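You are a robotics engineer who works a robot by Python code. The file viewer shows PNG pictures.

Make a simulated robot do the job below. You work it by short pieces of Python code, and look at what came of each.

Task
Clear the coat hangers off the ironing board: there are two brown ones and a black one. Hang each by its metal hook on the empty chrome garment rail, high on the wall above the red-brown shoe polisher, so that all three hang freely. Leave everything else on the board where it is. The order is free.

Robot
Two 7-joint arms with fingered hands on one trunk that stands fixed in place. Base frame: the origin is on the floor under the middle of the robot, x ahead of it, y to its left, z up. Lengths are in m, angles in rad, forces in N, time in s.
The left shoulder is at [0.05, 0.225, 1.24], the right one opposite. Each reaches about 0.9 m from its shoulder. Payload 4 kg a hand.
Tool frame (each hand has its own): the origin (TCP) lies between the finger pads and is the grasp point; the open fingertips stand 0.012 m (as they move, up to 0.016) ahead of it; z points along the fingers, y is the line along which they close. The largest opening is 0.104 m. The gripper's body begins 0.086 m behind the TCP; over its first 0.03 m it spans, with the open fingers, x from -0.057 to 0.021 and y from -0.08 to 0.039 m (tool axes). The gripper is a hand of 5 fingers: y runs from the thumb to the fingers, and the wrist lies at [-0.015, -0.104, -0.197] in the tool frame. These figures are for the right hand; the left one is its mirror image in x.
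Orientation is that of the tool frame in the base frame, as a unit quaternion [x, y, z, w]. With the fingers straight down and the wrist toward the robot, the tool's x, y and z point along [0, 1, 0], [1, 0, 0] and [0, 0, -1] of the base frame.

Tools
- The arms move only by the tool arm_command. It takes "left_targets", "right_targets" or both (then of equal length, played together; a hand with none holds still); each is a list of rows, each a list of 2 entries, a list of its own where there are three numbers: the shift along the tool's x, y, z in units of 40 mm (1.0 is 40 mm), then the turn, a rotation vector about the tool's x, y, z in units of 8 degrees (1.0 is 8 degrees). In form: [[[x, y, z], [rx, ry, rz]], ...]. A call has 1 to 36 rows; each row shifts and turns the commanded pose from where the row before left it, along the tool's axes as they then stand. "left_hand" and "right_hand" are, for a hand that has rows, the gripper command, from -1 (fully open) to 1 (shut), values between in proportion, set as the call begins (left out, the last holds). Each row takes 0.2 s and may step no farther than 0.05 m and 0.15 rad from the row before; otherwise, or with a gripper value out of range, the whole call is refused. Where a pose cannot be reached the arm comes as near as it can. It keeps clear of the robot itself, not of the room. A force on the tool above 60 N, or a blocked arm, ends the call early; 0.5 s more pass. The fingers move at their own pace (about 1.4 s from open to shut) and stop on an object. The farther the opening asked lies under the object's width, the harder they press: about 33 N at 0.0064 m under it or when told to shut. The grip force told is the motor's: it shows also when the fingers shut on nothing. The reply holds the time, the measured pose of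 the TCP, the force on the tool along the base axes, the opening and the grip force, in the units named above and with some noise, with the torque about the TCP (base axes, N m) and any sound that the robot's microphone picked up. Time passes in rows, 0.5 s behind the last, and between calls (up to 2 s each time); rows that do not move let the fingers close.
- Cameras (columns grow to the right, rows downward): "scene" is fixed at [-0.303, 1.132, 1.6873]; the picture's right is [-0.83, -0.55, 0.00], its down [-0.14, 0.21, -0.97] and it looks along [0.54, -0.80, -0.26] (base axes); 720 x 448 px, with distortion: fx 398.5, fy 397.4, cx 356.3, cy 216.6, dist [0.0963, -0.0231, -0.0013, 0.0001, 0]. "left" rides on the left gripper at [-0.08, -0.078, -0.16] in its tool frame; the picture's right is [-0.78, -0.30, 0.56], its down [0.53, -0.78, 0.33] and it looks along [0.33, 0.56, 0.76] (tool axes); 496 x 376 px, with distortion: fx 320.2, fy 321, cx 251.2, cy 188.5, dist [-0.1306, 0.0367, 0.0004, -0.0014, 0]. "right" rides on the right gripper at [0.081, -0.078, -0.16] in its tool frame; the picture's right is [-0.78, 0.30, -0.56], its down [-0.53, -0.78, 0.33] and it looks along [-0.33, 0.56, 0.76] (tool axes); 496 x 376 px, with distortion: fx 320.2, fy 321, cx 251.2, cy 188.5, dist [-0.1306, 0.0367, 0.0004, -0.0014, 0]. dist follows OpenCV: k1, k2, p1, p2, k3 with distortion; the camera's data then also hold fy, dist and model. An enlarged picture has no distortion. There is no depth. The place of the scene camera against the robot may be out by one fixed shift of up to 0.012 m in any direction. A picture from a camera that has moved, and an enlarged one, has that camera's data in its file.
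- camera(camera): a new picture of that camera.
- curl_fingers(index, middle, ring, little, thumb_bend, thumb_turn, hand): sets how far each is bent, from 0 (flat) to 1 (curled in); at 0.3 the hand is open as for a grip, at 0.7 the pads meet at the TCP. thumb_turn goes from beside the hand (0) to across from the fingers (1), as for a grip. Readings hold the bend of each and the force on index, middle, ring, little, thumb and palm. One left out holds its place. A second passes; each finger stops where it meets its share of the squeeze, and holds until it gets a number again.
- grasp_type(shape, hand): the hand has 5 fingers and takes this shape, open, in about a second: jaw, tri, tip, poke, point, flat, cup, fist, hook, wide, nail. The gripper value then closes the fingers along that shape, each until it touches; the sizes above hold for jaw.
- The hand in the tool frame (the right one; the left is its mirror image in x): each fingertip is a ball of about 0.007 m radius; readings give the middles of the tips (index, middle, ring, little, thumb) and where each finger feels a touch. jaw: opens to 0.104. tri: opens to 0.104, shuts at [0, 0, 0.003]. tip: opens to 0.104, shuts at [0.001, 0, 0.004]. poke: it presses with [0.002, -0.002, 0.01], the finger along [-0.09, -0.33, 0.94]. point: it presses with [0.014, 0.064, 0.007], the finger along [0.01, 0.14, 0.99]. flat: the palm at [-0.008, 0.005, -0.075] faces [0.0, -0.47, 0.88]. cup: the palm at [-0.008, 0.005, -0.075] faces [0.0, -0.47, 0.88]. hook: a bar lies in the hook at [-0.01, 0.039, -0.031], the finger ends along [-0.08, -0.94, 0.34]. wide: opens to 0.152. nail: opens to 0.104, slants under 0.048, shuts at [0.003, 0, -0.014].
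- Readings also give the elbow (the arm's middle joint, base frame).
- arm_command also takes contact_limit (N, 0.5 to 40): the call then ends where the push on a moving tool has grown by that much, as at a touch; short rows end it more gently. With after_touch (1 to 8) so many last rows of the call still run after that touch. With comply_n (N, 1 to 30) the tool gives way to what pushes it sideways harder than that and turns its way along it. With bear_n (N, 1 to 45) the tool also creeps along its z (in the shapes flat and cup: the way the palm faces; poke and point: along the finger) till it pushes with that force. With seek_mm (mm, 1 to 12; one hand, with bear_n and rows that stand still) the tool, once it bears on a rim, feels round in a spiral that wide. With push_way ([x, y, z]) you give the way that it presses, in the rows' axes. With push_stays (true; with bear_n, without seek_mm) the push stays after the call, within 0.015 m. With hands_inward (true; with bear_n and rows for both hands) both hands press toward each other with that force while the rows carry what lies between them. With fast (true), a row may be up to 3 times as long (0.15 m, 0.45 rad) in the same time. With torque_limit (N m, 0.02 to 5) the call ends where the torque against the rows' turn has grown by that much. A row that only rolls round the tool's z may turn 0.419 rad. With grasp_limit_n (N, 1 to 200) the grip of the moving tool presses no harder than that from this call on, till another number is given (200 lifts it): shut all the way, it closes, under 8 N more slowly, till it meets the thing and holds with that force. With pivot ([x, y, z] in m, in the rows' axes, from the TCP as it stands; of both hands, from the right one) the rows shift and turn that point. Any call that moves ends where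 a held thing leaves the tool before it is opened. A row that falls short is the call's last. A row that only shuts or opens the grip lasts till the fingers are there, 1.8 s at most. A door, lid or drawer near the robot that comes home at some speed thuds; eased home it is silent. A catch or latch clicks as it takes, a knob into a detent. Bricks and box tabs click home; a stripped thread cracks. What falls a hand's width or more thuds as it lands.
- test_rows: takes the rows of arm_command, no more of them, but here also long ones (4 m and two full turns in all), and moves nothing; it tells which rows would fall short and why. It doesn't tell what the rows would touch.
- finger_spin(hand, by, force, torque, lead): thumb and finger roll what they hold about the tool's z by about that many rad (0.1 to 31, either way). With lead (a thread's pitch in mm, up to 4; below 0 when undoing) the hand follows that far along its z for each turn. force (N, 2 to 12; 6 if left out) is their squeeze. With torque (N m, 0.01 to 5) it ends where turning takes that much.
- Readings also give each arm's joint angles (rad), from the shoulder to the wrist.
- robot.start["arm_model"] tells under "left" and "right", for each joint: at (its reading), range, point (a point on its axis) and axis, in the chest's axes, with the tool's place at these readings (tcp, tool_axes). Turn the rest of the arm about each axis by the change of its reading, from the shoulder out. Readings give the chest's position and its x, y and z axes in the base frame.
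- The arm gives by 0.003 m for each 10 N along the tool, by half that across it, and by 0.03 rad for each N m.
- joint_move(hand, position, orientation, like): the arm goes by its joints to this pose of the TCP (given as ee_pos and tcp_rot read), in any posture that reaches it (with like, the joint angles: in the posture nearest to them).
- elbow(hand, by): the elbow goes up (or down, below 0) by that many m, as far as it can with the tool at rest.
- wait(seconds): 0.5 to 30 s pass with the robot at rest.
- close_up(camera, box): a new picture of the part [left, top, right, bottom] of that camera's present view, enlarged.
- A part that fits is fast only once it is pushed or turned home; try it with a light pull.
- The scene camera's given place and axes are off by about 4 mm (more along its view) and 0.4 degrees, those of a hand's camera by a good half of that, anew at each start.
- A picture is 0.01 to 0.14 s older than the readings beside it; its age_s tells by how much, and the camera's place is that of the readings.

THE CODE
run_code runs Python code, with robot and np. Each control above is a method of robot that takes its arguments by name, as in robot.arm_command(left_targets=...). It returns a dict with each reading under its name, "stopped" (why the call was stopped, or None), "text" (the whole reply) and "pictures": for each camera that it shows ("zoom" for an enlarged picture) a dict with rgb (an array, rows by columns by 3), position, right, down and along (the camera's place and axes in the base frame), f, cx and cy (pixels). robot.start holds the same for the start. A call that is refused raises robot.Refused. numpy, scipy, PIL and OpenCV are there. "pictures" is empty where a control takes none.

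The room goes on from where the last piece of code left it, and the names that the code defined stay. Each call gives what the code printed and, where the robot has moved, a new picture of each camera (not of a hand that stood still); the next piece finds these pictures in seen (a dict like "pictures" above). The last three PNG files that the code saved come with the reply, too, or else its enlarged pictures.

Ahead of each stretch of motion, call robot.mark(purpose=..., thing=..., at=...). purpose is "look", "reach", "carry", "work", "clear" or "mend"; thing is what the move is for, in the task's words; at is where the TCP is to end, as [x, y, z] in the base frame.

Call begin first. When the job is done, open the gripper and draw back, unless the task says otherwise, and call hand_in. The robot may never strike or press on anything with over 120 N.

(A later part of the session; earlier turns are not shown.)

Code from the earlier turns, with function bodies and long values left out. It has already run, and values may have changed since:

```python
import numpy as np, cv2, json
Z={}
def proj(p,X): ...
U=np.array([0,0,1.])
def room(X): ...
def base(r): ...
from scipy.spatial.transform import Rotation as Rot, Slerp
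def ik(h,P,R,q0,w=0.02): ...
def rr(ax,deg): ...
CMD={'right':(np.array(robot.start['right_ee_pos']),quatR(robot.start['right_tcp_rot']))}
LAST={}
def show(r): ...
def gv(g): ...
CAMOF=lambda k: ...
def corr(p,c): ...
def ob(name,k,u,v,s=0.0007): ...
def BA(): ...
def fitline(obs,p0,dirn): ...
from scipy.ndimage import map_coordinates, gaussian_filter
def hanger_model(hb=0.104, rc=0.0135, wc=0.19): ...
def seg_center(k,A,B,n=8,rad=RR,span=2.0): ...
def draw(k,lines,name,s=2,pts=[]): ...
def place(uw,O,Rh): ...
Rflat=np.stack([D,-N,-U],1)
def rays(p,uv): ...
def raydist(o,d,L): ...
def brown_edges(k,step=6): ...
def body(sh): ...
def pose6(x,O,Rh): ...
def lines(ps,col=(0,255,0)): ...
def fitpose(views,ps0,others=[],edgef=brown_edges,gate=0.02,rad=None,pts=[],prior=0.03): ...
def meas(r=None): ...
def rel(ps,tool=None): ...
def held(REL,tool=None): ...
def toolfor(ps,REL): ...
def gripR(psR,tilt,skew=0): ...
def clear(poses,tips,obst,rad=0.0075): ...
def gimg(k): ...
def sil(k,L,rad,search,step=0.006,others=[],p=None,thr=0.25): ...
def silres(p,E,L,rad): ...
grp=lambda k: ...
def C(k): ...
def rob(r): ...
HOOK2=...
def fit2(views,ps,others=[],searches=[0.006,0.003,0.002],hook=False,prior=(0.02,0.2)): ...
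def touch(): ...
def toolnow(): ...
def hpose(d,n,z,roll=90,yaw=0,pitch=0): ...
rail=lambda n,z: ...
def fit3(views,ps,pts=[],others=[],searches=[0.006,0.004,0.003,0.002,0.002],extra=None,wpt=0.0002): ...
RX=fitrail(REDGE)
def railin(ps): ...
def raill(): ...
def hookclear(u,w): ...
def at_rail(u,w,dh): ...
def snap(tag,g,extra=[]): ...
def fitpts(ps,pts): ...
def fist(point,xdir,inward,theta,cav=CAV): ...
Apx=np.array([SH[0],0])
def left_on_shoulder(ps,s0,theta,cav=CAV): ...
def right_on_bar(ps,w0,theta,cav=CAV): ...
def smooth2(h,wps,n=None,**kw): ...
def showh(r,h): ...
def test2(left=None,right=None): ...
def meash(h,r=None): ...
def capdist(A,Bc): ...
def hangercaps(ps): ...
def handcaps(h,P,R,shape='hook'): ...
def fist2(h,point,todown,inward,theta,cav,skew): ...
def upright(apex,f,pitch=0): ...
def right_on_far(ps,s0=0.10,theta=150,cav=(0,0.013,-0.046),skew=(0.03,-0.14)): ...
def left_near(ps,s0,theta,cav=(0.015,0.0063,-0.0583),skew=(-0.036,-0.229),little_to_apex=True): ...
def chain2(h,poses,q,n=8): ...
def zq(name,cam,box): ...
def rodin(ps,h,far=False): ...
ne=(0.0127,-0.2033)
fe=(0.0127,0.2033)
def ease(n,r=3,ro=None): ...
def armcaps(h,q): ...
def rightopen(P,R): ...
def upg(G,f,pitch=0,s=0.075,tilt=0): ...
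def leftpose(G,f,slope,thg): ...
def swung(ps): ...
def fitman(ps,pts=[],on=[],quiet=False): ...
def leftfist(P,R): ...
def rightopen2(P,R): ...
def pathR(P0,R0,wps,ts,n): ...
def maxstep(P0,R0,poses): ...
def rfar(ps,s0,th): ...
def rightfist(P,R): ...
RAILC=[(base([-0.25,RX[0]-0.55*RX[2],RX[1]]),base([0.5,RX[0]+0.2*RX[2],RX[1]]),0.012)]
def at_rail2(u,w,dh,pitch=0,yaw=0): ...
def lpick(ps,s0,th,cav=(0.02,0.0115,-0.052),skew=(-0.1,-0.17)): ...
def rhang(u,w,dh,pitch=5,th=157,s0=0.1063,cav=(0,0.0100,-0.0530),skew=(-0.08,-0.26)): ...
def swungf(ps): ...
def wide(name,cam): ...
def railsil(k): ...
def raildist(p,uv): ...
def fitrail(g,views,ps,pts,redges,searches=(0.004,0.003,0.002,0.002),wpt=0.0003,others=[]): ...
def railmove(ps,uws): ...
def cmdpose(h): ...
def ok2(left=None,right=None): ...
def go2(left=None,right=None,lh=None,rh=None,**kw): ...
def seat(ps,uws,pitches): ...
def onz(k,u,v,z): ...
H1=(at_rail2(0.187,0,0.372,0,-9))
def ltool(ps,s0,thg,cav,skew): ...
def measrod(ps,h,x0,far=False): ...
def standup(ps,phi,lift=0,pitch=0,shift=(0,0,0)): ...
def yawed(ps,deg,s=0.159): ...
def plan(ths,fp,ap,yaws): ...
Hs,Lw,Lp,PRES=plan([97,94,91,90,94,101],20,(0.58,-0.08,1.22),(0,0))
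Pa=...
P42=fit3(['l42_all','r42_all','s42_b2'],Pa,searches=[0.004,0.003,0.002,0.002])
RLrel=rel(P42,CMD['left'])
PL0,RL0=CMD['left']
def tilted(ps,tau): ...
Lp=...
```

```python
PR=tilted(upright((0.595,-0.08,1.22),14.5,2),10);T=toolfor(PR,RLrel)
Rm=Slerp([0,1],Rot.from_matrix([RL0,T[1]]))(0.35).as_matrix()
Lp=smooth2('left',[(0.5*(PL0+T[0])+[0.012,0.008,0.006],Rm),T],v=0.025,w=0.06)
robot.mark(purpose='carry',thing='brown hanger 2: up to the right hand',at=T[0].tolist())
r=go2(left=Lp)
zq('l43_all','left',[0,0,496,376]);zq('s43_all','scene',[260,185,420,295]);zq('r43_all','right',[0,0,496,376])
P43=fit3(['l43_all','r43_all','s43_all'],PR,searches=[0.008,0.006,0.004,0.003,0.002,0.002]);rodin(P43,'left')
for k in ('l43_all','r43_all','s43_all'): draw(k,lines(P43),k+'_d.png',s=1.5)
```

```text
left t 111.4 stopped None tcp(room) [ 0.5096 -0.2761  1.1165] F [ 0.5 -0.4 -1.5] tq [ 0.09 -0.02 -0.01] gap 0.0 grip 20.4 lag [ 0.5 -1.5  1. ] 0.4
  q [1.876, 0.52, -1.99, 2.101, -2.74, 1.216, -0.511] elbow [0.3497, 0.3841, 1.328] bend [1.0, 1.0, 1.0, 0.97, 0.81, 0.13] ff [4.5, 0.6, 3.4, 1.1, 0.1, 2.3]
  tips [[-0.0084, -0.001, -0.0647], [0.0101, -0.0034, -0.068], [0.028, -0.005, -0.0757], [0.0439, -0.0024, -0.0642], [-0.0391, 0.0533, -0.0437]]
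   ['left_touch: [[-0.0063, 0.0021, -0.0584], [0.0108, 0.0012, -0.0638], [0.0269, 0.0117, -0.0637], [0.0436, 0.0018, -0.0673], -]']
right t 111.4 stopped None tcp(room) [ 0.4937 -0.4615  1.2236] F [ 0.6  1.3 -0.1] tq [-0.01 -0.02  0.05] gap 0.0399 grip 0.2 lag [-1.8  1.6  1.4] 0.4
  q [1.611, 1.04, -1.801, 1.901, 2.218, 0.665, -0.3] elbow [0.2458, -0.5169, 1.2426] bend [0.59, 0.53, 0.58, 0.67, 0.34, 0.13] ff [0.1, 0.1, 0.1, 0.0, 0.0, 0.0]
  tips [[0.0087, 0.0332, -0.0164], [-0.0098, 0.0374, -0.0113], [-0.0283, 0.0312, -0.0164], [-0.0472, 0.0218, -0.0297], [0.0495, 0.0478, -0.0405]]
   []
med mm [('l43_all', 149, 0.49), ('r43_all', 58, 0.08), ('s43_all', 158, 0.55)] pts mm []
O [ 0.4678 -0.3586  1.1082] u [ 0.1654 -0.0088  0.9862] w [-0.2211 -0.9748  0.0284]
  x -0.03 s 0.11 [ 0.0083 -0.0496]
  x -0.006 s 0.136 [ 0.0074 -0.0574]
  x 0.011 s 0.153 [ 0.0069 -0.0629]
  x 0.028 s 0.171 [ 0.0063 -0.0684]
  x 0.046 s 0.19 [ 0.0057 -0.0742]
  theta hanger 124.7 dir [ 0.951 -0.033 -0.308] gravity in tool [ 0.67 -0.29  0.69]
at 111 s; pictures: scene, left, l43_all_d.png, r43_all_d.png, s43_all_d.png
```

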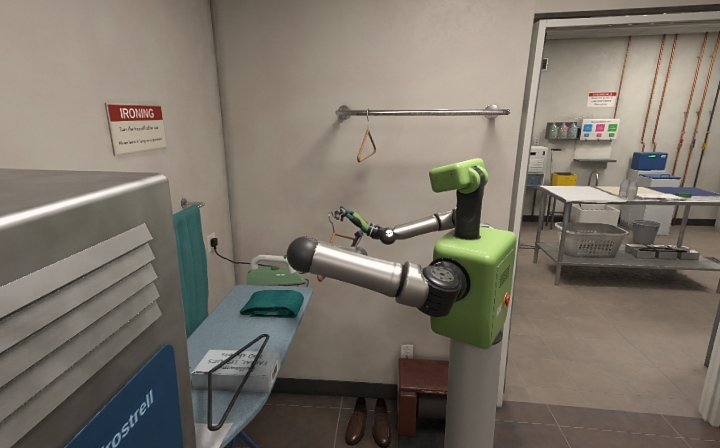

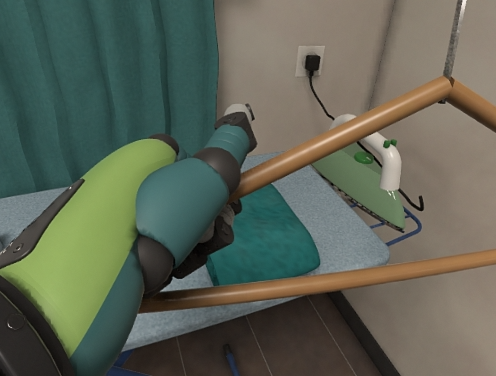

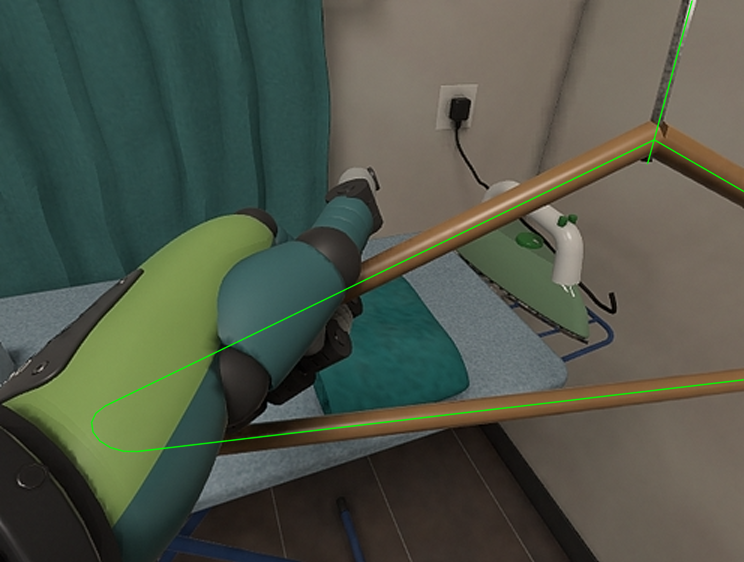

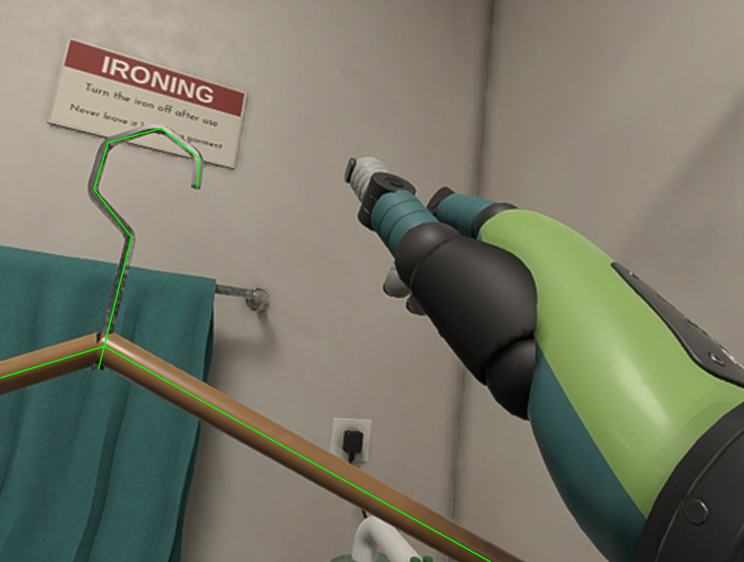

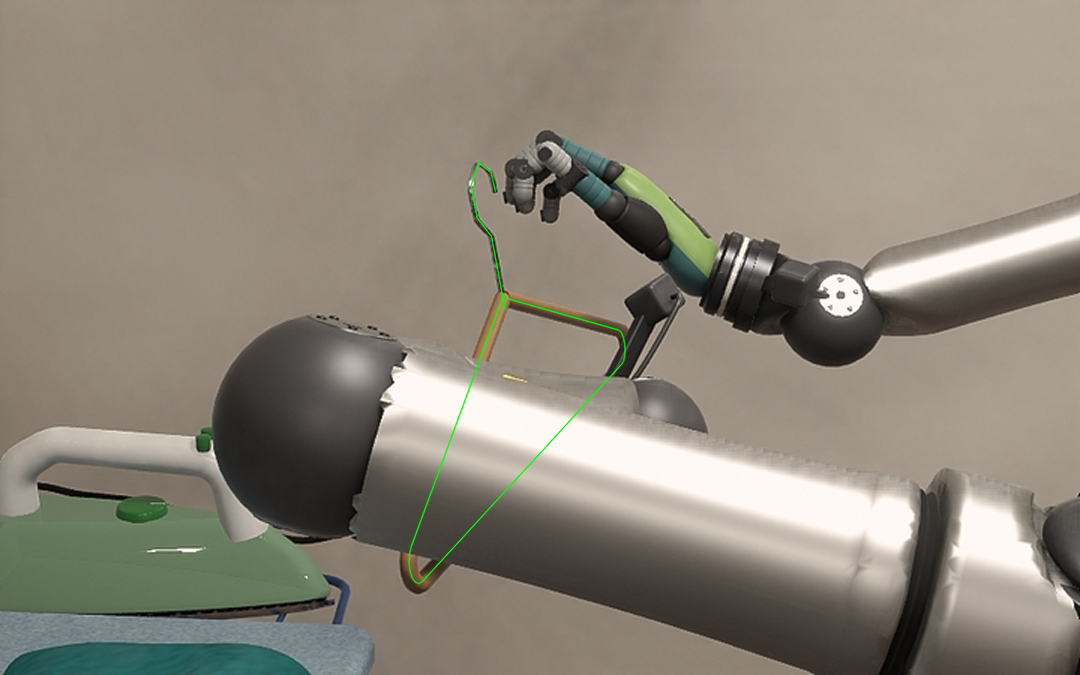

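```python
CAVR=(0,0.0135,-0.0505);SKR=(-0.07,-0.2)
TG=rfar(P43,0.106,168);upv=TG[1]@np.array([0,0.94,-0.34])
Rp=smooth2('right',[(TG[0]+upv*0.025,TG[1]),TG],v=0.02,w=0.06,ramp=2,rampout=4)
qL=np.array(LAST['r']['left_joint angles'])
print(len(Rp),[capdist(hangercaps(P43),handcaps('right',*p))[0] for p in Rp],capdist(leftfist(*CMD['left'])+armcaps('left',qL),handcaps('right',*TG)),'gravity',-TG[1][2])
robot.mark(purpose='reach',thing='brown hanger 2: right hand takes the far shoulder',at=TG[0].tolist())
r=go2(right=Rp)
zq('r44_all','right',[0,0,496,376])
P44=fit3(['r44_all'],P43,searches=[0.006,0.004,0.003,0.002,0.002]);rodin(P44,'right',True)
draw('r44_all',lines(P44),'a.png',s=1.5);
```

```text
8 [50, 44, 34, 20, 11, 6, 4, 3] (126, 4, 4) gravity [-0.383  -0.8817  0.2756]
left t 113.4 stopped None tcp(room) [ 0.51   -0.2762  1.1165] F [-0.2  0.3 -0.7] tq [ 0.07 -0.04  0.  ] gap 0.0 grip 20.0 lag [ 0.9 -1.6  1. ] 0.4
  q [1.876, 0.52, -1.99, 2.1, -2.74, 1.215, -0.513] elbow [0.3497, 0.3841, 1.328] bend [1.0, 1.0, 1.0, 0.97, 0.81, 0.13] ff [4.6, 0.6, 3.4, 1.2, 0.0, 2.4]
  tips [[-0.0084, -0.001, -0.0647], [0.0101, -0.0034, -0.068], [0.028, -0.005, -0.0757], [0.0439, -0.0024, -0.0642], [-0.0391, 0.0533, -0.0437]]
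   ['left_touch: [[-0.0068, 0.0019, -0.0577], [0.011, 0.0023, -0.0638], [0.0277, 0.0107, -0.0638], [0.0436, 0.0008, -0.0676], -]']
right t 113.4 stopped None tcp(room) [ 0.5024 -0.4435  1.1552] F [ 0.2 -1.   0. ] tq [ 0.    0.02 -0.01] gap 0.0399 grip 0.1 lag [-0.3  2.3  1.7] 0.5
  q [1.496, 0.927, -1.866, 1.916, 2.29, 0.951, -0.463] elbow [0.2735, -0.4924, 1.2163] bend [0.59, 0.53, 0.58, 0.67, 0.34, 0.13] ff [0.1, 0.0, 0.1, 0.1, 0.0, 0.1]
  tips [[0.0087, 0.0332, -0.0164], [-0.0098, 0.0374, -0.0113], [-0.0283, 0.0312, -0.0164], [-0.0472, 0.0218, -0.0297], [0.0495, 0.0478, -0.0405]]
   []
med mm [('r44_all', 160, 0.26)] pts mm []
O [ 0.4676 -0.3567  1.1078] u [ 0.1871 -0.0125  0.9823] w [-0.2227 -0.9744  0.03  ]
  x 0.03 s 0.077 [ 0.0147 -0.0432]
  x 0.006 s 0.101 [ 0.013  -0.0482]
  x -0.011 s 0.119 [ 0.0118 -0.0518]
  x -0.028 s 0.136 [ 0.0106 -0.0554]
  x -0.046 s 0.155 [ 0.0093 -0.0592]
  theta hanger 174.3 dir [-0.976 -0.069 -0.206] gravity in tool [-0.38 -0.88  0.28]
at 113 s; pictures: scene, right, r44_all.png, a.png
```

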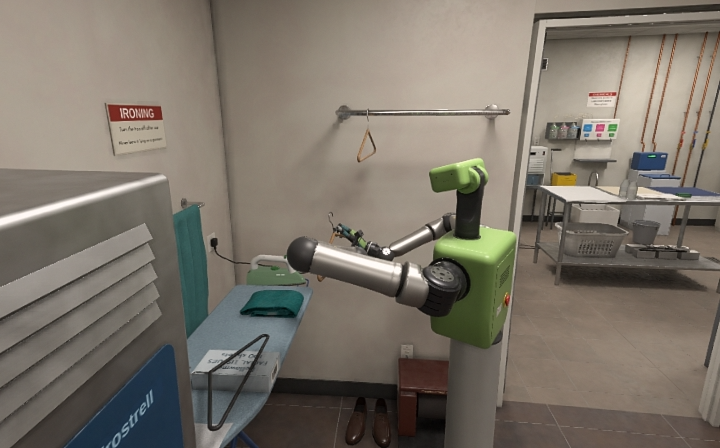

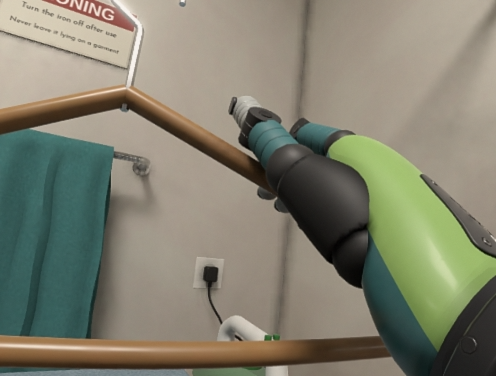

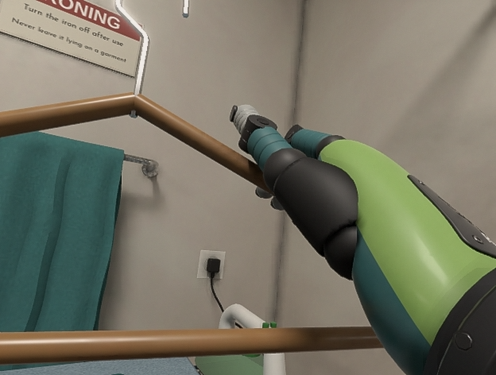

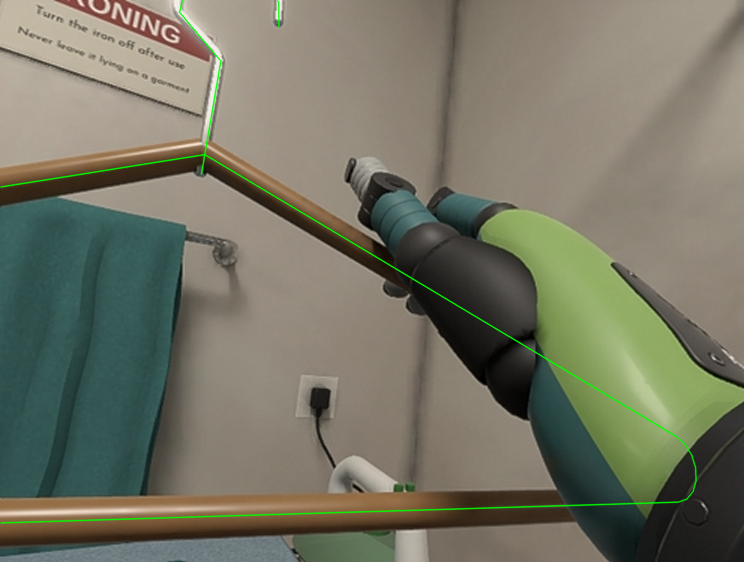

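```python
P0,R0=CMD['right'];P1=P0+R0@np.array([0,-0.002,0.001])
r=go2(right=[(P1,R0)]*11,rh=1.0,grasp_limit_n=20)
```

```text
left t 116.2 stopped None tcp(room) [ 0.5092 -0.2772  1.1181] F [-0.7  0.5 -1.4] tq [ 0.15 -0.1  -0.05] gap 0.0 grip 19.6 lag [ 0.1 -2.6  2.6] 0.1
  q [1.876, 0.517, -1.99, 2.101, -2.744, 1.225, -0.508] elbow [0.3488, 0.3842, 1.3253] bend [1.0, 1.0, 1.0, 0.97, 0.81, 0.13] ff [5.7, 0.8, 3.1, 0.9, 0.0, 4.1]
  tips [[-0.0084, -0.001, -0.0647], [0.0101, -0.0034, -0.068], [0.028, -0.005, -0.0757], [0.0439, -0.0024, -0.0642], [-0.0391, 0.0533, -0.0437]]
   ['left_mean force: [-0.19, -0.2, -0.66]', 'left_touch: [[-0.0064, 0.0021, -0.058], [0.0115, 0.0017, -0.0642], [0.0275, 0.0107, -0.0645], [0.0431, 0.0018, -0.0678], -]']
right t 116.2 stopped None tcp(room) [ 0.5028 -0.4413  1.1519] F [0.5 0.3 0. ] tq [-0.08  0.02 -0.02] gap 0.0011 grip 20.2 lag [-0.3  3.6  0.4] 0.5
  q [1.491, 0.922, -1.866, 1.913, 2.288, 0.955, -0.466] elbow [0.2773, -0.4919, 1.2165] bend [0.96, 0.96, 0.95, 0.94, 0.8, 0.13] ff [1.0, 1.4, 0.0, 2.0, 0.5, 0.0]
  tips [[0.0072, 0.002, -0.0548], [-0.0103, 0.0031, -0.052], [-0.0271, -0.0005, -0.0574], [-0.0443, -0.0026, -0.0616], [0.0413, 0.053, -0.0445]]
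   ['right_mean force: [0.06, 0.32, 0.06]', 'right_touch: [[0.0075, 0.0093, -0.0524], [-0.0095, 0.0083, -0.0547], -, [-0.0482, 0.0144, -0.0672], [0.0328, 0.0193, -0.0518]]']
at 116 s; pictures: scene, right
```

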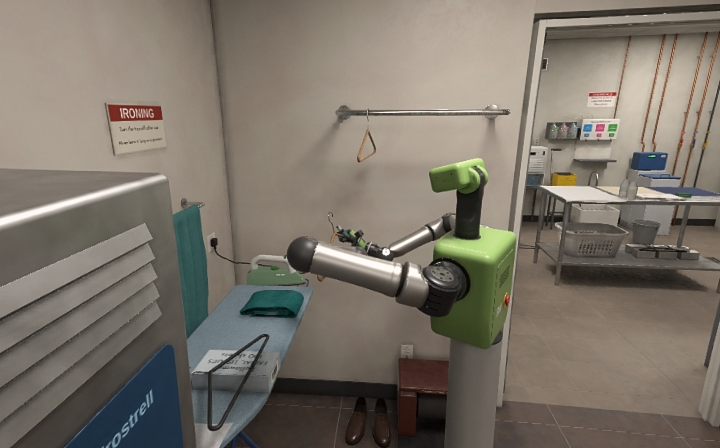

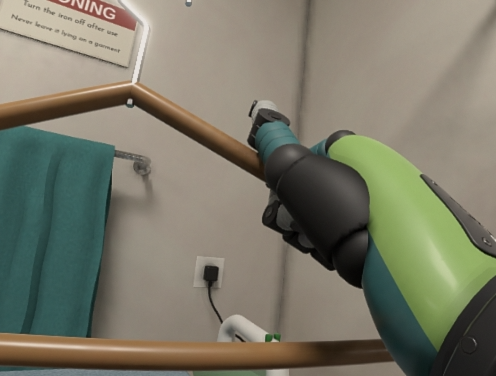

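```python
robot.mark(purpose='clear',thing='brown hanger 2: left hand lets go',at=CMD['left'][0].tolist())
r=go2(left=[CMD['left']]*5,lh=-1.0)
zq('r45_all','right',[0,0,496,376]);zq('l45_all','left',[0,0,496,376]);zq('s45_all','scene',[260,185,420,295]);zq('s45_bk','scene',[175,325,295,440])
for k in ('r45_all','l45_all'): draw(k,lines(P44),k+'_d.png',s=1.5)
```

```text
left t 118.3 stopped None tcp(room) [ 0.5092 -0.2772  1.1179] F [0.2 0.7 0.1] tq [ 0.01 -0.02  0.  ] gap 0.0399 grip 0.1 lag [ 0.1 -2.6  2.4] 0.1
  q [1.874, 0.517, -1.99, 2.101, -2.744, 1.225, -0.508] elbow [0.3488, 0.3842, 1.3253] bend [0.59, 0.53, 0.58, 0.68, 0.79, 0.13] ff [0.1, 0.0, 0.0, 0.0, 0.1, 0.0]
  tips [[-0.0073, 0.0335, -0.0161], [0.0103, 0.0359, -0.0106], [0.0275, 0.0308, -0.0163], [0.0457, 0.0207, -0.0307], [-0.0495, 0.0479, -0.0418]]
   ['left_mean force: [0.13, 0.11, 0.07]']
right t 118.3 stopped None tcp(room) [ 0.5027 -0.4413  1.1519] F [ 0.3 -0.1  0.8] tq [-0.06 -0.04  0.  ] gap 0.0001 grip 20.3 lag [-0.5  3.6  0.4] 0.5
  q [1.491, 0.922, -1.866, 1.911, 2.285, 0.955, -0.463] elbow [0.2773, -0.4919, 1.2165] bend [1.0, 1.0, 1.0, 0.98, 0.8, 0.13] ff [2.7, 2.7, 0.7, 2.7, 1.1, 1.2]
  tips [[0.0081, 0.0002, -0.0628], [-0.0098, -0.0017, -0.0608], [-0.027, -0.003, -0.066], [-0.0437, -0.0021, -0.0659], [0.0413, 0.053, -0.0445]]
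   ['right_mean force: [-0.27, -0.02, -0.04]', 'right_touch: [[0.0091, 0.0161, -0.0558], [-0.0101, 0.0039, -0.0603], [-0.0266, 0.0028, -0.0662], [-0.0479, 0.0127, -0.0709], [0.0319, 0.0141, -0.0561]]']
at 118 s; pictures: scene, left, s45_bk.png, r45_all_d.png, l45_all_d.png
```

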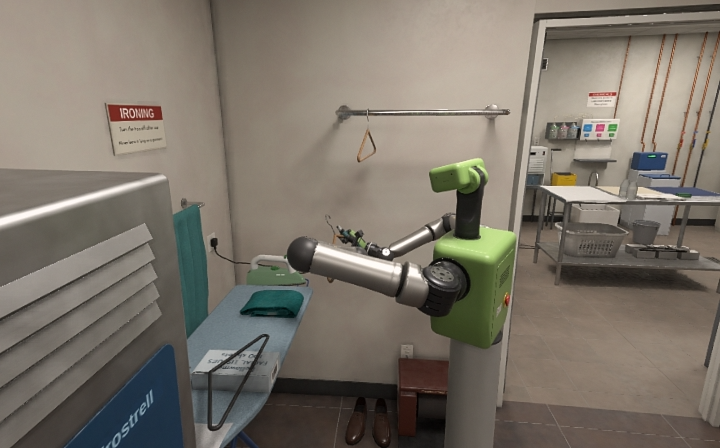

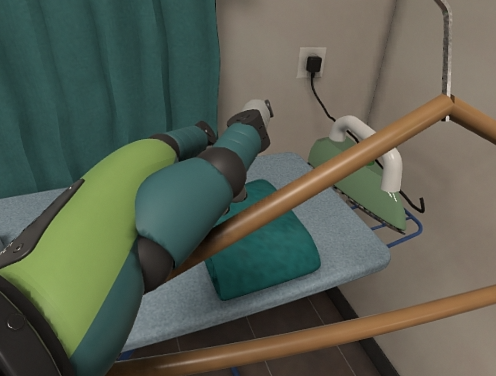

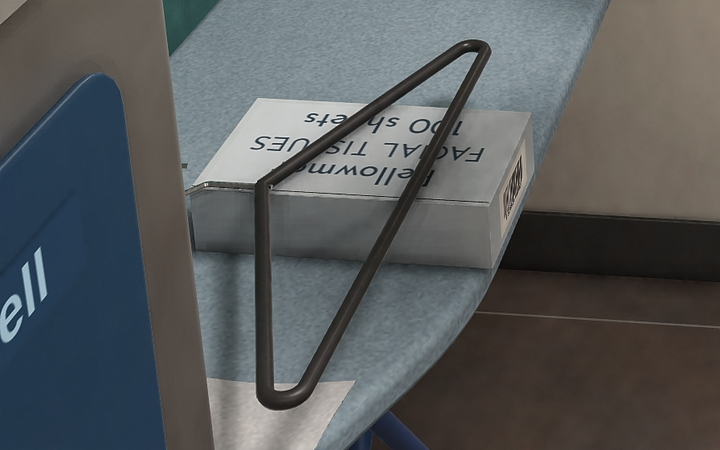

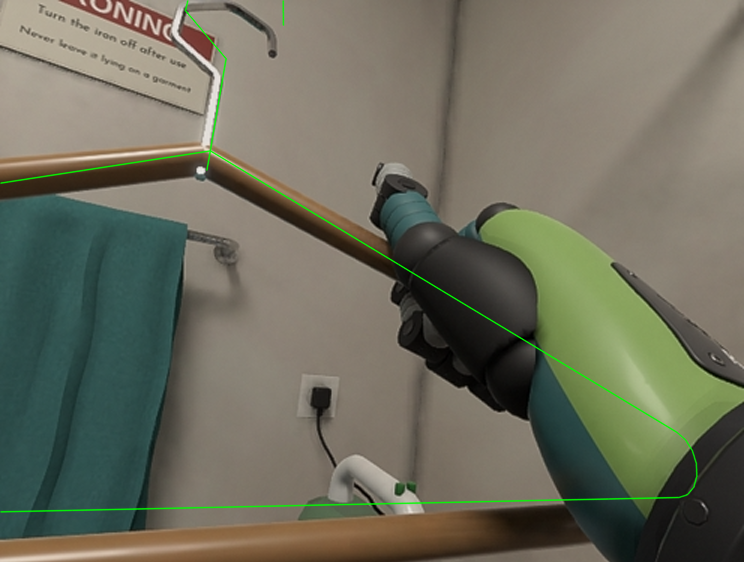

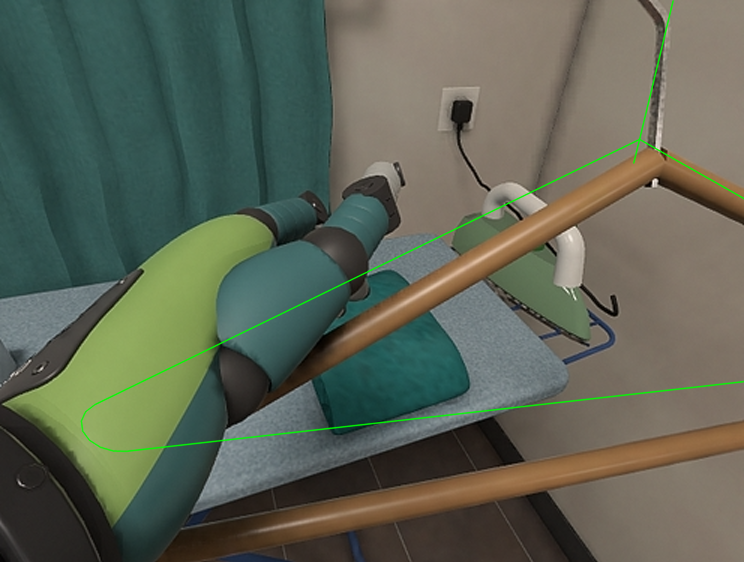

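```python
Pa=fitman(P44,[('r45_all',Apx,137,104),('r45_all',HOOK2[1],144,52),('r45_all',HOOK2[2],116,25),('r45_all',HOOK2[6],182,36),('l45_all',Apx,438,110),('l45_all',HOOK2[1],438,20)],[('r45_all','far',250,168),('r45_all','near',10,119),('r45_all','bar',200,362),('r45_all','bar',370,349),('l45_all','near',220,236),('l45_all','bar',200,350),('l45_all','bar',490,294)])
P45=fit3(['r45_all','l45_all'],Pa,pts=[('r45_all',1,144,52),('r45_all',2,116,25)],searches=[0.004,0.003,0.002,0.002],wpt=0.0005)
rodin(P45,'right',True);rodin(P45,'left');print(measrod(P45,'right',0.0,True))
PB=(base([0.678,0.14,0.938]),Rflat)
PB=fit3(['l15_black','s15_black','s45_bk'],PB,searches=[0.01,0.008,0.005,0.003,0.002,0.002])
draw('r45_all',lines(P45),'a.png',s=1.5);draw('l15_black',lines(PB),'b.png',s=2);draw('s45_bk',lines(PB),'c.png',s=1.5);
```

```text
[-0.   0.3  0.4  0.   0.4 -0.1  0.  -0.1 -1.5  0.1  0.1 -0.3  1.2 -0.   1.1  0.2  0.4  0.5 -0.6] [ 0.4362 -0.3538  1.1086] [ 0.3916 -0.024   0.9198] [-0.1747 -0.9834  0.0487]
med mm [('r45_all', 118, 0.62), ('l45_all', 155, 0.29)] pts mm [0.2, 0.2, 0.1, -0.2]
O [ 0.438  -0.3535  1.108 ] u [ 0.3837 -0.0226  0.9232] w [-0.1757 -0.9832  0.0489]
  x 0.03 s 0.076 [ 0.0103 -0.0529]
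  x 0.006 s 0.101 [ 0.0093 -0.0593]
  x -0.011 s 0.119 [ 0.0085 -0.0638]
  x -0.028 s 0.136 [ 0.0078 -0.0682]
  x -0.046 s 0.155 [ 0.007 -0.073]
  theta hanger -173.1 dir [-0.966 -0.042 -0.255] gravity in tool [-0.38 -0.88  0.28]
  x -0.03 s 0.107 [-0.012  -0.0509]
  x -0.006 s 0.133 [-0.0161 -0.0599]
  x 0.011 s 0.151 [-0.019  -0.0662]
  x 0.028 s 0.169 [-0.0218 -0.0726]
  x 0.046 s 0.189 [-0.0249 -0.0793]
  theta hanger 139.2 dir [ 0.925 -0.157 -0.345] gravity in tool [ 0.67 -0.29  0.69]
(np.float64(0.10749872828089747), array([ 0.    ,  0.009 , -0.0609]), array([-0.043 , -0.2638]), np.float64(157.3940383253298))
med mm [('l15_black', 219, 0.3), ('s15_black', 294, 0.2), ('s45_bk', 294, 0.2)] pts mm []
O [0.6733 0.1388 0.9397] u [ 1.     -0.0016 -0.0051] w [-0.0016 -1.      0.0031]
at 118 s; pictures: a.png, b.png, c.png
```

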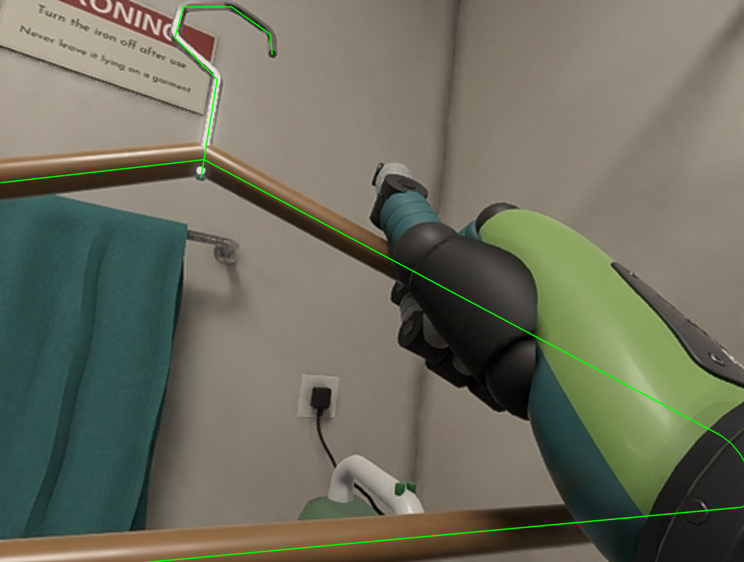

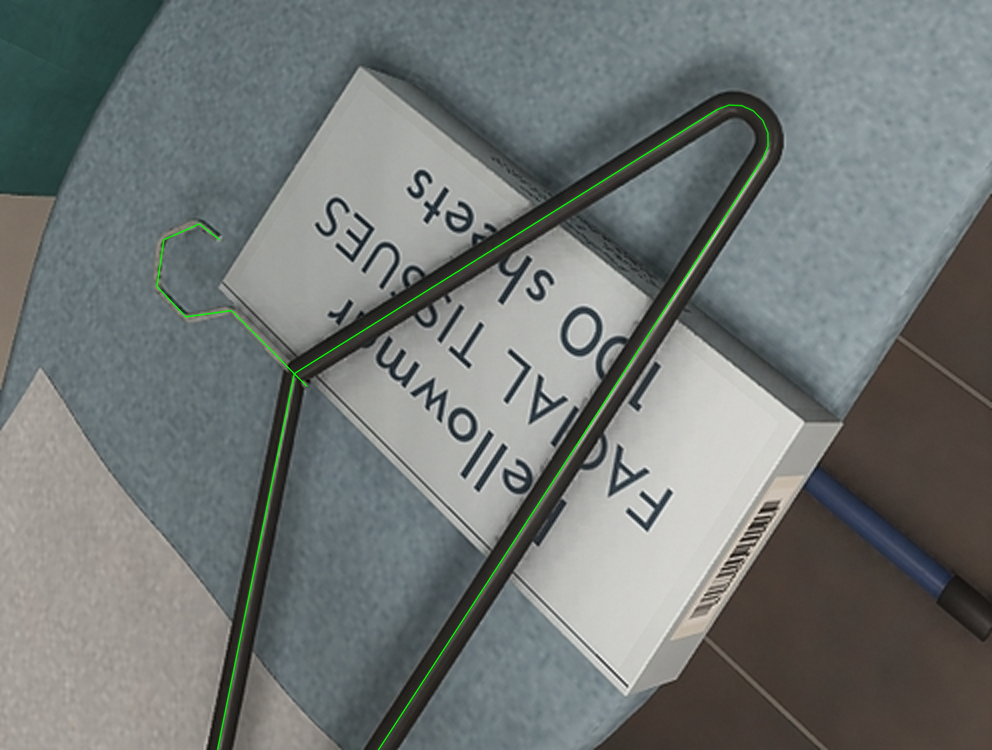

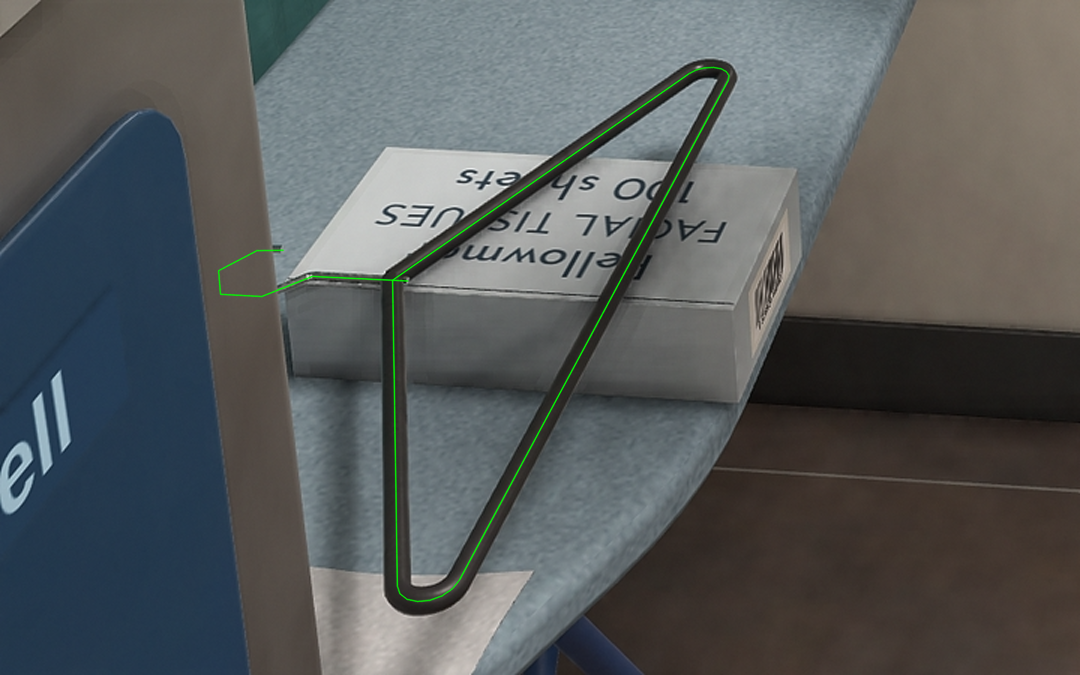

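```python
RRrel=rel(P45,CMD['right']);PR0,RR0=CMD['right'];PL0,RL0=CMD['left']
DH=0.215
def atr(u,w,dh,pitch,tau):
    X=base([dh,RX[0]+(dh-0.3)*RX[2],RX[1]+(dh-0.3)*RX[3]]);Rh=tilted(upright([0,0,0],28.8,pitch),tau)[1]
    return X-u*Rh[:,0]-w*Rh[:,1],Rh
Hend=atr(0.170,0.050,DH,4,6);Tend=toolfor(Hend,RRrel)
Tm=toolfor(atr(0.225,0.115,DH+0.005,5,8),RRrel)
Tm0=toolfor(tilted(upright(base([0.29,-0.46,1.33]),24,5),15),RRrel)
n=36
Rp=pathR(PR0,RR0,[(PR0,RR0),Tm0,Tm,Tend],[6,19,29,36],n)
TP=lpick(PB,0.125,188,cav=(0.02,0.010,-0.050),skew=(-0.12,-0.19));HOV=(TP[0]+U*0.075+TP[1][:,1]*0.02,TP[1])
upl=RL0@np.array([0,0.45,-0.89]);sl=Slerp([0,1],Rot.from_matrix([RL0,HOV[1]]))
Lp=pathR(PL0,RL0,[(PL0+upl*0.04,RL0),(PL0+upl*0.06+base([0.07,0.15,-0.02]),sl(0.3).as_matrix()),(HOV[0]+base([-0.02,-0.08,0.06]),sl(0.85).as_matrix()),HOV],[4,11,21,28],n)
print(maxstep(PL0,RL0,Lp),maxstep(PR0,RR0,Rp))
q=np.array(LAST['r']['left_joint angles']);q2=np.array(LAST['r']['right_joint angles'])
for i,((PL,RL),(PR,RR)) in enumerate(zip(Lp,Rp)):
    q,_,_,pts=ik('left',PL,RL,q);q2=ik('right',PR,RR,q2)[0];ps=held(RRrel,(PR,RR))
    if i%2 or i<8:print(i+1,q.round(1),room(pts[3]).round(2),q2.round(1),'h-left',capdist(hangercaps(ps),handcaps('left',PL,RL)+armcaps('left',q))[0],'hands',capdist(handcaps('left',PL,RL)+armcaps('left',q),rightfist(PR,RR)+armcaps('right',q2))[0],'rail',capdist(hangercaps(ps),RAILC)[0],capdist(rightfist(PR,RR)+armcaps('right',q2),RAILC)[0],'H1',capdist(hangercaps(ps)+rightfist(PR,RR),hangercaps(H1))[0])
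test2(Lp,Rp)
for uw in ((0.155,0.029),(0.1745,0.0026),(0.187,0)):
    T=toolfor(atr(*uw,DH,4,6),RRrel);qq=ik('right',*T,q2);print(uw,qq[0].round(2),capdist(rightfist(*T),RAILC))
```

```text
(np.float64(0.034), np.float64(0.049)) (np.float64(0.031), np.float64(0.019))
1 [ 1.9  0.5 -2.   2.1 -2.7  1.2 -0.5] [0.49 0.17 1.33] [ 1.4  0.9 -1.8  1.9  2.3  0.9 -0.5] h-left 9 hands 131 rail 468 419 H1 240
2 [ 1.9  0.6 -2.   2.1 -2.7  1.2 -0.5] [0.49 0.18 1.33] [ 1.4  0.9 -1.7  1.9  2.3  0.9 -0.5] h-left 20 hands 139 rail 468 429 H1 240
3 [ 1.9  0.6 -1.9  2.1 -2.7  1.2 -0.6] [0.49 0.19 1.33] [ 1.3  0.9 -1.6  1.9  2.3  0.9 -0.6] h-left 32 hands 147 rail 468 437 H1 240
4 [ 1.9  0.6 -1.9  2.2 -2.7  1.2 -0.6] [0.49 0.21 1.32] [ 1.3  0.9 -1.6  1.9  2.3  0.9 -0.6] h-left 41 hands 157 rail 468 444 H1 240
5 [ 1.9  0.7 -1.9  2.2 -2.7  1.2 -0.7] [0.49 0.22 1.32] [ 1.2  0.9 -1.6  1.9  2.3  0.8 -0.6] h-left 47 hands 170 rail 468 449 H1 240
6 [ 1.9  0.7 -1.9  2.2 -2.7  1.2 -0.7] [0.49 0.24 1.31] [ 1.2  0.9 -1.5  1.9  2.3  0.8 -0.6] h-left 56 hands 191 rail 468 454 H1 240
7 [ 1.8  0.8 -1.8  2.2 -2.6  1.2 -0.8] [0.48 0.27 1.3 ] [ 1.2  1.  -1.5  1.9  2.2  0.8 -0.6] h-left 68 hands 211 rail 466 456 H1 238
8 [ 1.8  0.9 -1.8  2.2 -2.6  1.2 -0.9] [0.48 0.29 1.29] [ 1.2  1.  -1.5  1.9  2.2  0.8 -0.6] h-left 84 hands 236 rail 462 456 H1 231
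10 [ 1.8  1.  -1.7  2.2 -2.5  1.2 -1. ] [0.46 0.34 1.28] [ 1.2  1.1 -1.4  2.   2.2  0.8 -0.6] h-left 137 hands 299 rail 446 451 H1 208
12 [ 1.8  1.2 -1.7  2.2 -2.4  1.2 -1.2] [0.44 0.37 1.27] [ 1.2  1.2 -1.4  2.   2.1  0.7 -0.5] h-left 192 hands 340 rail 423 438 H1 176
14 [ 1.7  1.3 -1.7  2.2 -2.4  1.1 -1.3] [0.42 0.4  1.26] [ 1.1  1.3 -1.4  2.1  2.   0.7 -0.3] h-left 250 hands 340 rail 394 416 H1 144
16 [ 1.7  1.3 -1.6  2.1 -2.4  1.1 -1.4] [0.4  0.42 1.25] [ 1.1  1.4 -1.3  2.1  1.9  0.6 -0.1] h-left 322 hands 340 rail 361 384 H1 121
18 [ 1.6  1.4 -1.6  2.  -2.3  1.1 -1.5] [0.39 0.43 1.24] [ 1.2  1.5 -1.3  2.1  1.8  0.6  0.1] h-left 391 hands 340 rail 328 351 H1 110
20 [ 1.5  1.4 -1.6  1.9 -2.3  1.  -1.6] [0.39 0.43 1.24] [ 1.2  1.6 -1.2  2.   1.6  0.5  0.3] h-left 402 hands 340 rail 293 317 H1 107
22 [ 1.5  1.4 -1.6  1.8 -2.4  1.  -1.6] [0.38 0.44 1.23] [ 1.2  1.6 -1.2  2.   1.5  0.4  0.5] h-left 417 hands 340 rail 246 268 H1 111
24 [ 1.4  1.4 -1.6  1.7 -2.4  1.  -1.7] [0.38 0.44 1.23] [ 1.3  1.6 -1.1  1.9  1.2  0.4  0.9] h-left 438 hands 340 rail 192 210 H1 119
26 [ 1.4  1.4 -1.6  1.7 -2.4  0.9 -1.7] [0.38 0.44 1.23] [ 1.3  1.6 -1.   1.8  0.9  0.3  1.3] h-left 465 hands 340 rail 141 154 H1 106
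28 [ 1.3  1.4 -1.6  1.7 -2.4  0.9 -1.7] [0.37 0.44 1.22] [ 1.4  1.5 -0.9  1.7  0.4  0.3  1.8] h-left 492 hands 340 rail 102 107 H1 113
30 [ 1.3  1.4 -1.5  1.7 -2.4  0.9 -1.7] [0.37 0.44 1.22] [ 1.5  1.5 -1.   1.6  0.2  0.3  2. ] h-left 516 hands 340 rail 76 76 H1 120
32 [ 1.3  1.4 -1.5  1.7 -2.4  0.9 -1.7] [0.37 0.44 1.22] [ 1.7  1.4 -1.1  1.5  0.   0.4  2.2] h-left 545 hands 340 rail 49 48 H1 111
34 [ 1.3  1.4 -1.5  1.7 -2.4  0.9 -1.7] [0.37 0.44 1.22] [ 1.8  1.4 -1.2  1.4 -0.   0.4  2.2] h-left 570 hands 340 rail 26 30 H1 105
36 [ 1.3  1.4 -1.5  1.7 -2.4  0.9 -1.7] [0.37 0.44 1.22] [ 1.9  1.4 -1.3  1.3  0.   0.4  2.2] h-left 581 hands 340 rail 18 25 H1 102
['every row is in reach']
(0.155, 0.029) [ 1.99  1.29 -1.33  1.19 -0.03  0.52  2.23] (24, 6, 0)
(0.1745, 0.0026) [ 1.93  1.27 -1.29  1.08  0.01  0.61  2.17] (57, 6, 0)
(0.187, 0) [ 1.89  1.29 -1.28  1.09  0.04  0.61  2.13] (67, 6, 0)
at 118 s; pictures: scene
```

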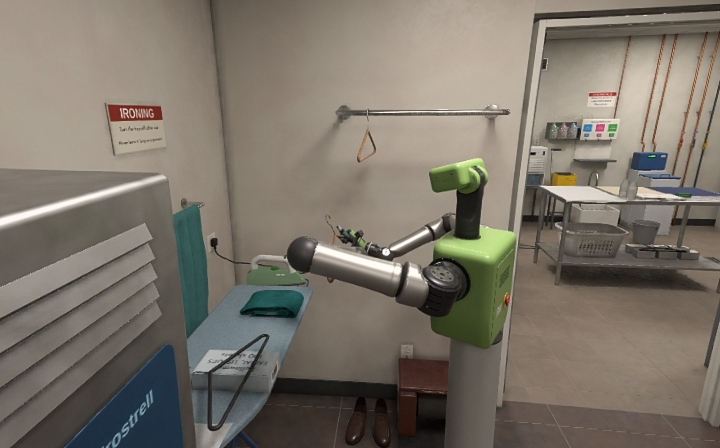

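```python
robot.mark(purpose='carry',thing='brown hanger 2 to the garment rail',at=Tend[0].tolist())
r=go2(left=Lp,right=Rp)
zq('r46_all','right',[0,0,496,376]);zq('s46_all','scene',[345,98,457,168]);zq('r46_hook','right',[80,0,280,150])
Hg=held(RRrel,meash('right'))
for k in ('s46_all','r46_hook'): draw(k,lines(Hg)+railsil(k),k+'_d.png',s=2 if k[0]=='r' else 1.5)
```

```text
left t 126.0 stopped None tcp(room) [0.7596 0.229  0.9701] F [-0.5 -0.2 -0.3] tq [ 0.01 -0.02 -0.01] gap 0.0399 grip 0.1 lag [ 0.9 -1.4  0.2] 0.4
  q [1.827, 1.415, -2.135, 1.684, -2.368, 0.853, -1.611] elbow [0.1207, 0.5653, 1.2481] bend [0.59, 0.53, 0.58, 0.68, 0.79, 0.13] ff [0.0, 0.0, 0.0, 0.1, 0.0, 0.0]
  tips [[-0.0073, 0.0335, -0.0161], [0.0103, 0.0359, -0.0106], [0.0275, 0.0308, -0.0163], [0.0457, 0.0207, -0.0307], [-0.0495, 0.0479, -0.0418]]
   []
right t 126.0 stopped None tcp(room) [ 0.2628 -0.6902  1.5743] F [ 0.5  0.1 -1.5] tq [-0.06 -0.04  0.  ] gap 0.0001 grip 19.9 lag [-0.1 -0.3  1.7] 0.4
  q [2.021, 1.356, -1.405, 1.321, 0.065, 0.44, 2.159] elbow [0.1339, -0.5637, 1.2842] bend [1.0, 1.0, 1.0, 1.0, 0.8, 0.13] ff [3.4, 0.9, 3.8, 2.8, 0.1, 1.8]
  tips [[0.008, -0.0012, -0.065], [-0.0093, -0.0037, -0.0682], [-0.0271, -0.0049, -0.0753], [-0.0436, -0.0036, -0.0668], [0.0397, 0.0532, -0.0431]]
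   ['right_touch: [[0.007, 0.0011, -0.0593], [-0.0111, 0.0027, -0.0655], [-0.0279, 0.0118, -0.0643], [-0.0441, 0.0022, -0.0698], -]']
at 126 s; pictures: scene, right, left, r46_hook.png, s46_all_d.png, r46_hook_d.png
```

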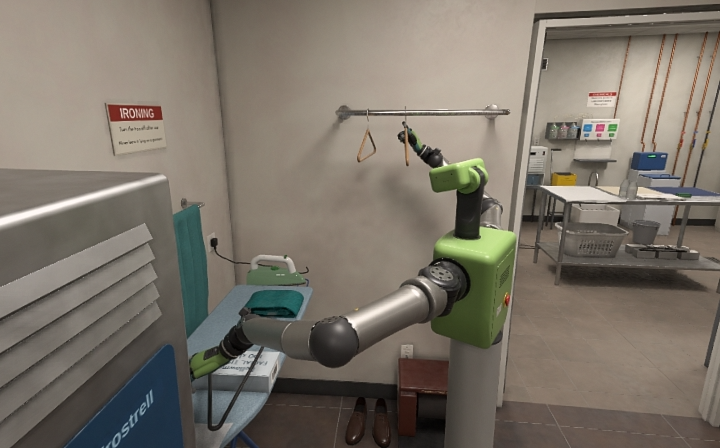

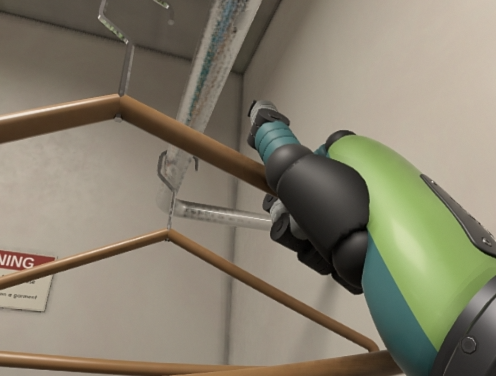

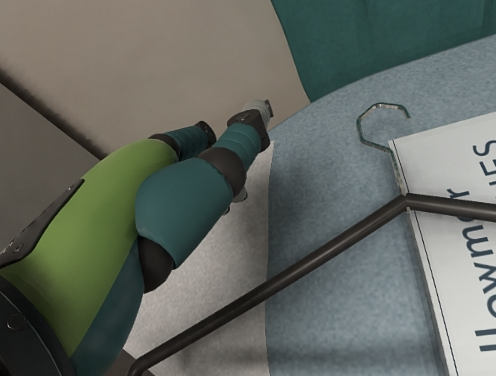

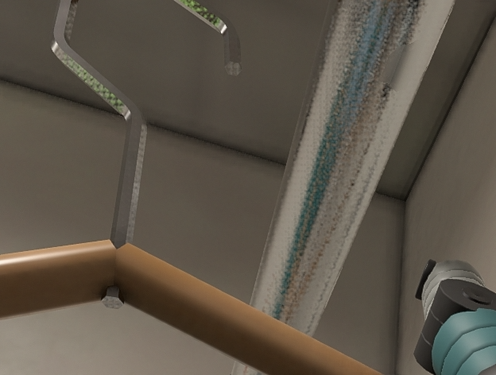

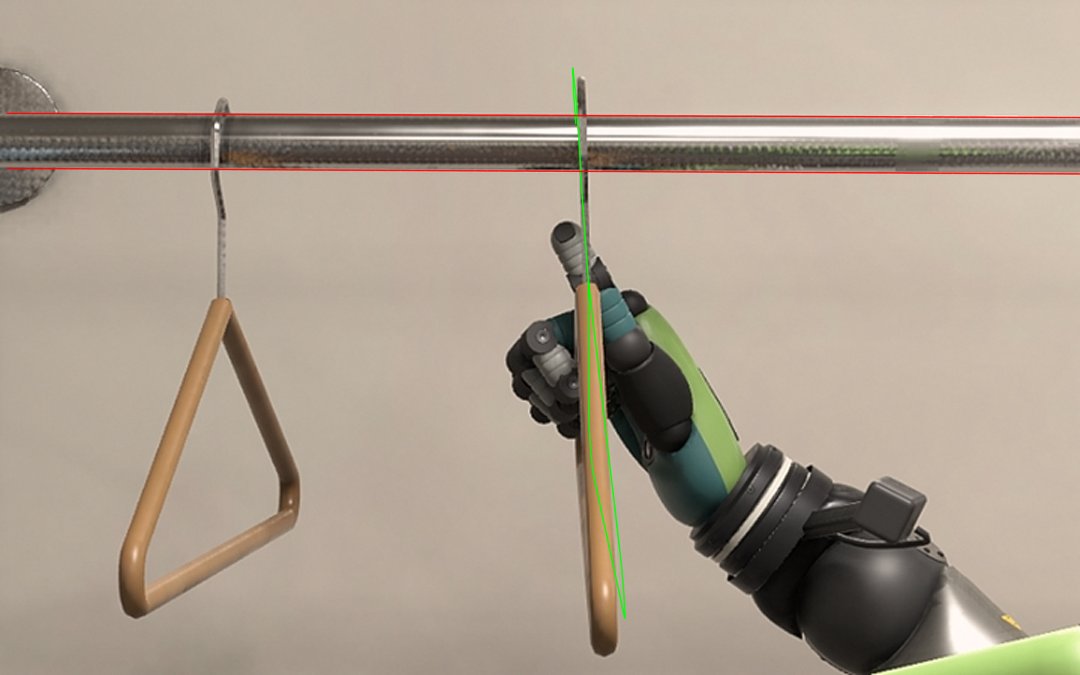

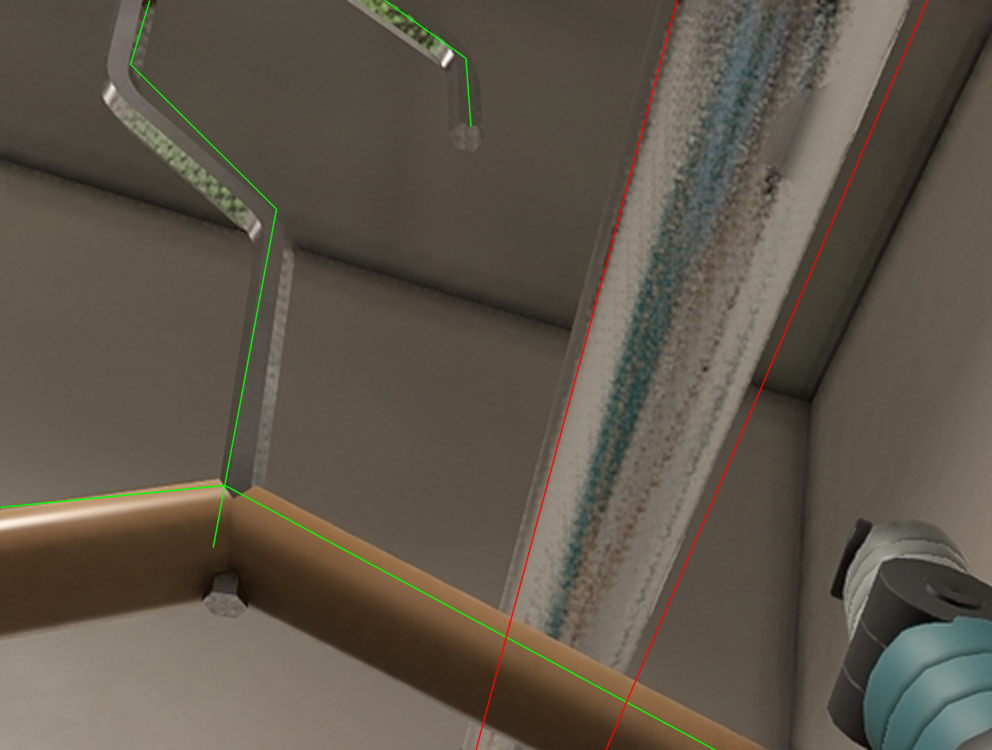

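```python
def railedges(k,ys,win=16):
    """outermost clear brightness step near each predicted outline of the rail"""
    im=gaussian_filter(Z[k]['rgb'].astype(float).mean(2),(1.0,0.7));out=[];p=C(k);L=[]
    for Ln,_ in railsil(k):
        X=np.linspace(Ln[0],Ln[-1],400);X=X[(X-p['position'])@p['along']>0.05];uv=proj(p,X);L.append(uv[np.argsort(uv[:,1])])
    for y in ys:
        xs=sorted(np.interp(y,l[:,1],l[:,0]) for l in L);g=np.abs(np.gradient(im[y]))
        print(y,[(round(x0),[(x,round(g[x],1)) for x in range(int(x0)-win,int(x0)+win) if g[x]>1.5 and g[x]>=g[x-2:x+3].max()]) for x0 in xs])
railedges('r46_hook',(6,60,120,200,260,295))
```

```text
6 [(336, [(329, np.float64(1.9)), (341, np.float64(7.8))]), (461, [(452, np.float64(17.9))])]
60 [(322, [(315, np.float64(1.6)), (325, np.float64(15.1)), (329, np.float64(4.0))]), (437, [(430, np.float64(29.9))])]
120 [(306, [(297, np.float64(3.4)), (307, np.float64(16.9)), (319, np.float64(2.0))]), (412, [(404, np.float64(19.6))])]
200 [(284, [(276, np.float64(2.8)), (284, np.float64(9.4))]), (377, [(362, np.float64(10.6)), (370, np.float64(18.7)), (385, np.float64(1.7))])]
260 [(268, [(260, np.float64(8.4)), (266, np.float64(9.2)), (281, np.float64(4.3))]), (352, [(337, np.float64(6.1)), (344, np.float64(15.9))])]
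295 [(259, [(251, np.float64(8.8)), (256, np.float64(5.8)), (266, np.float64(2.8)), (269, np.float64(3.6))]), (337, [(320, np.float64(7.9)), (330, np.float64(16.8))])]
at 126 s; pictures: none, as the robot has not moved
```

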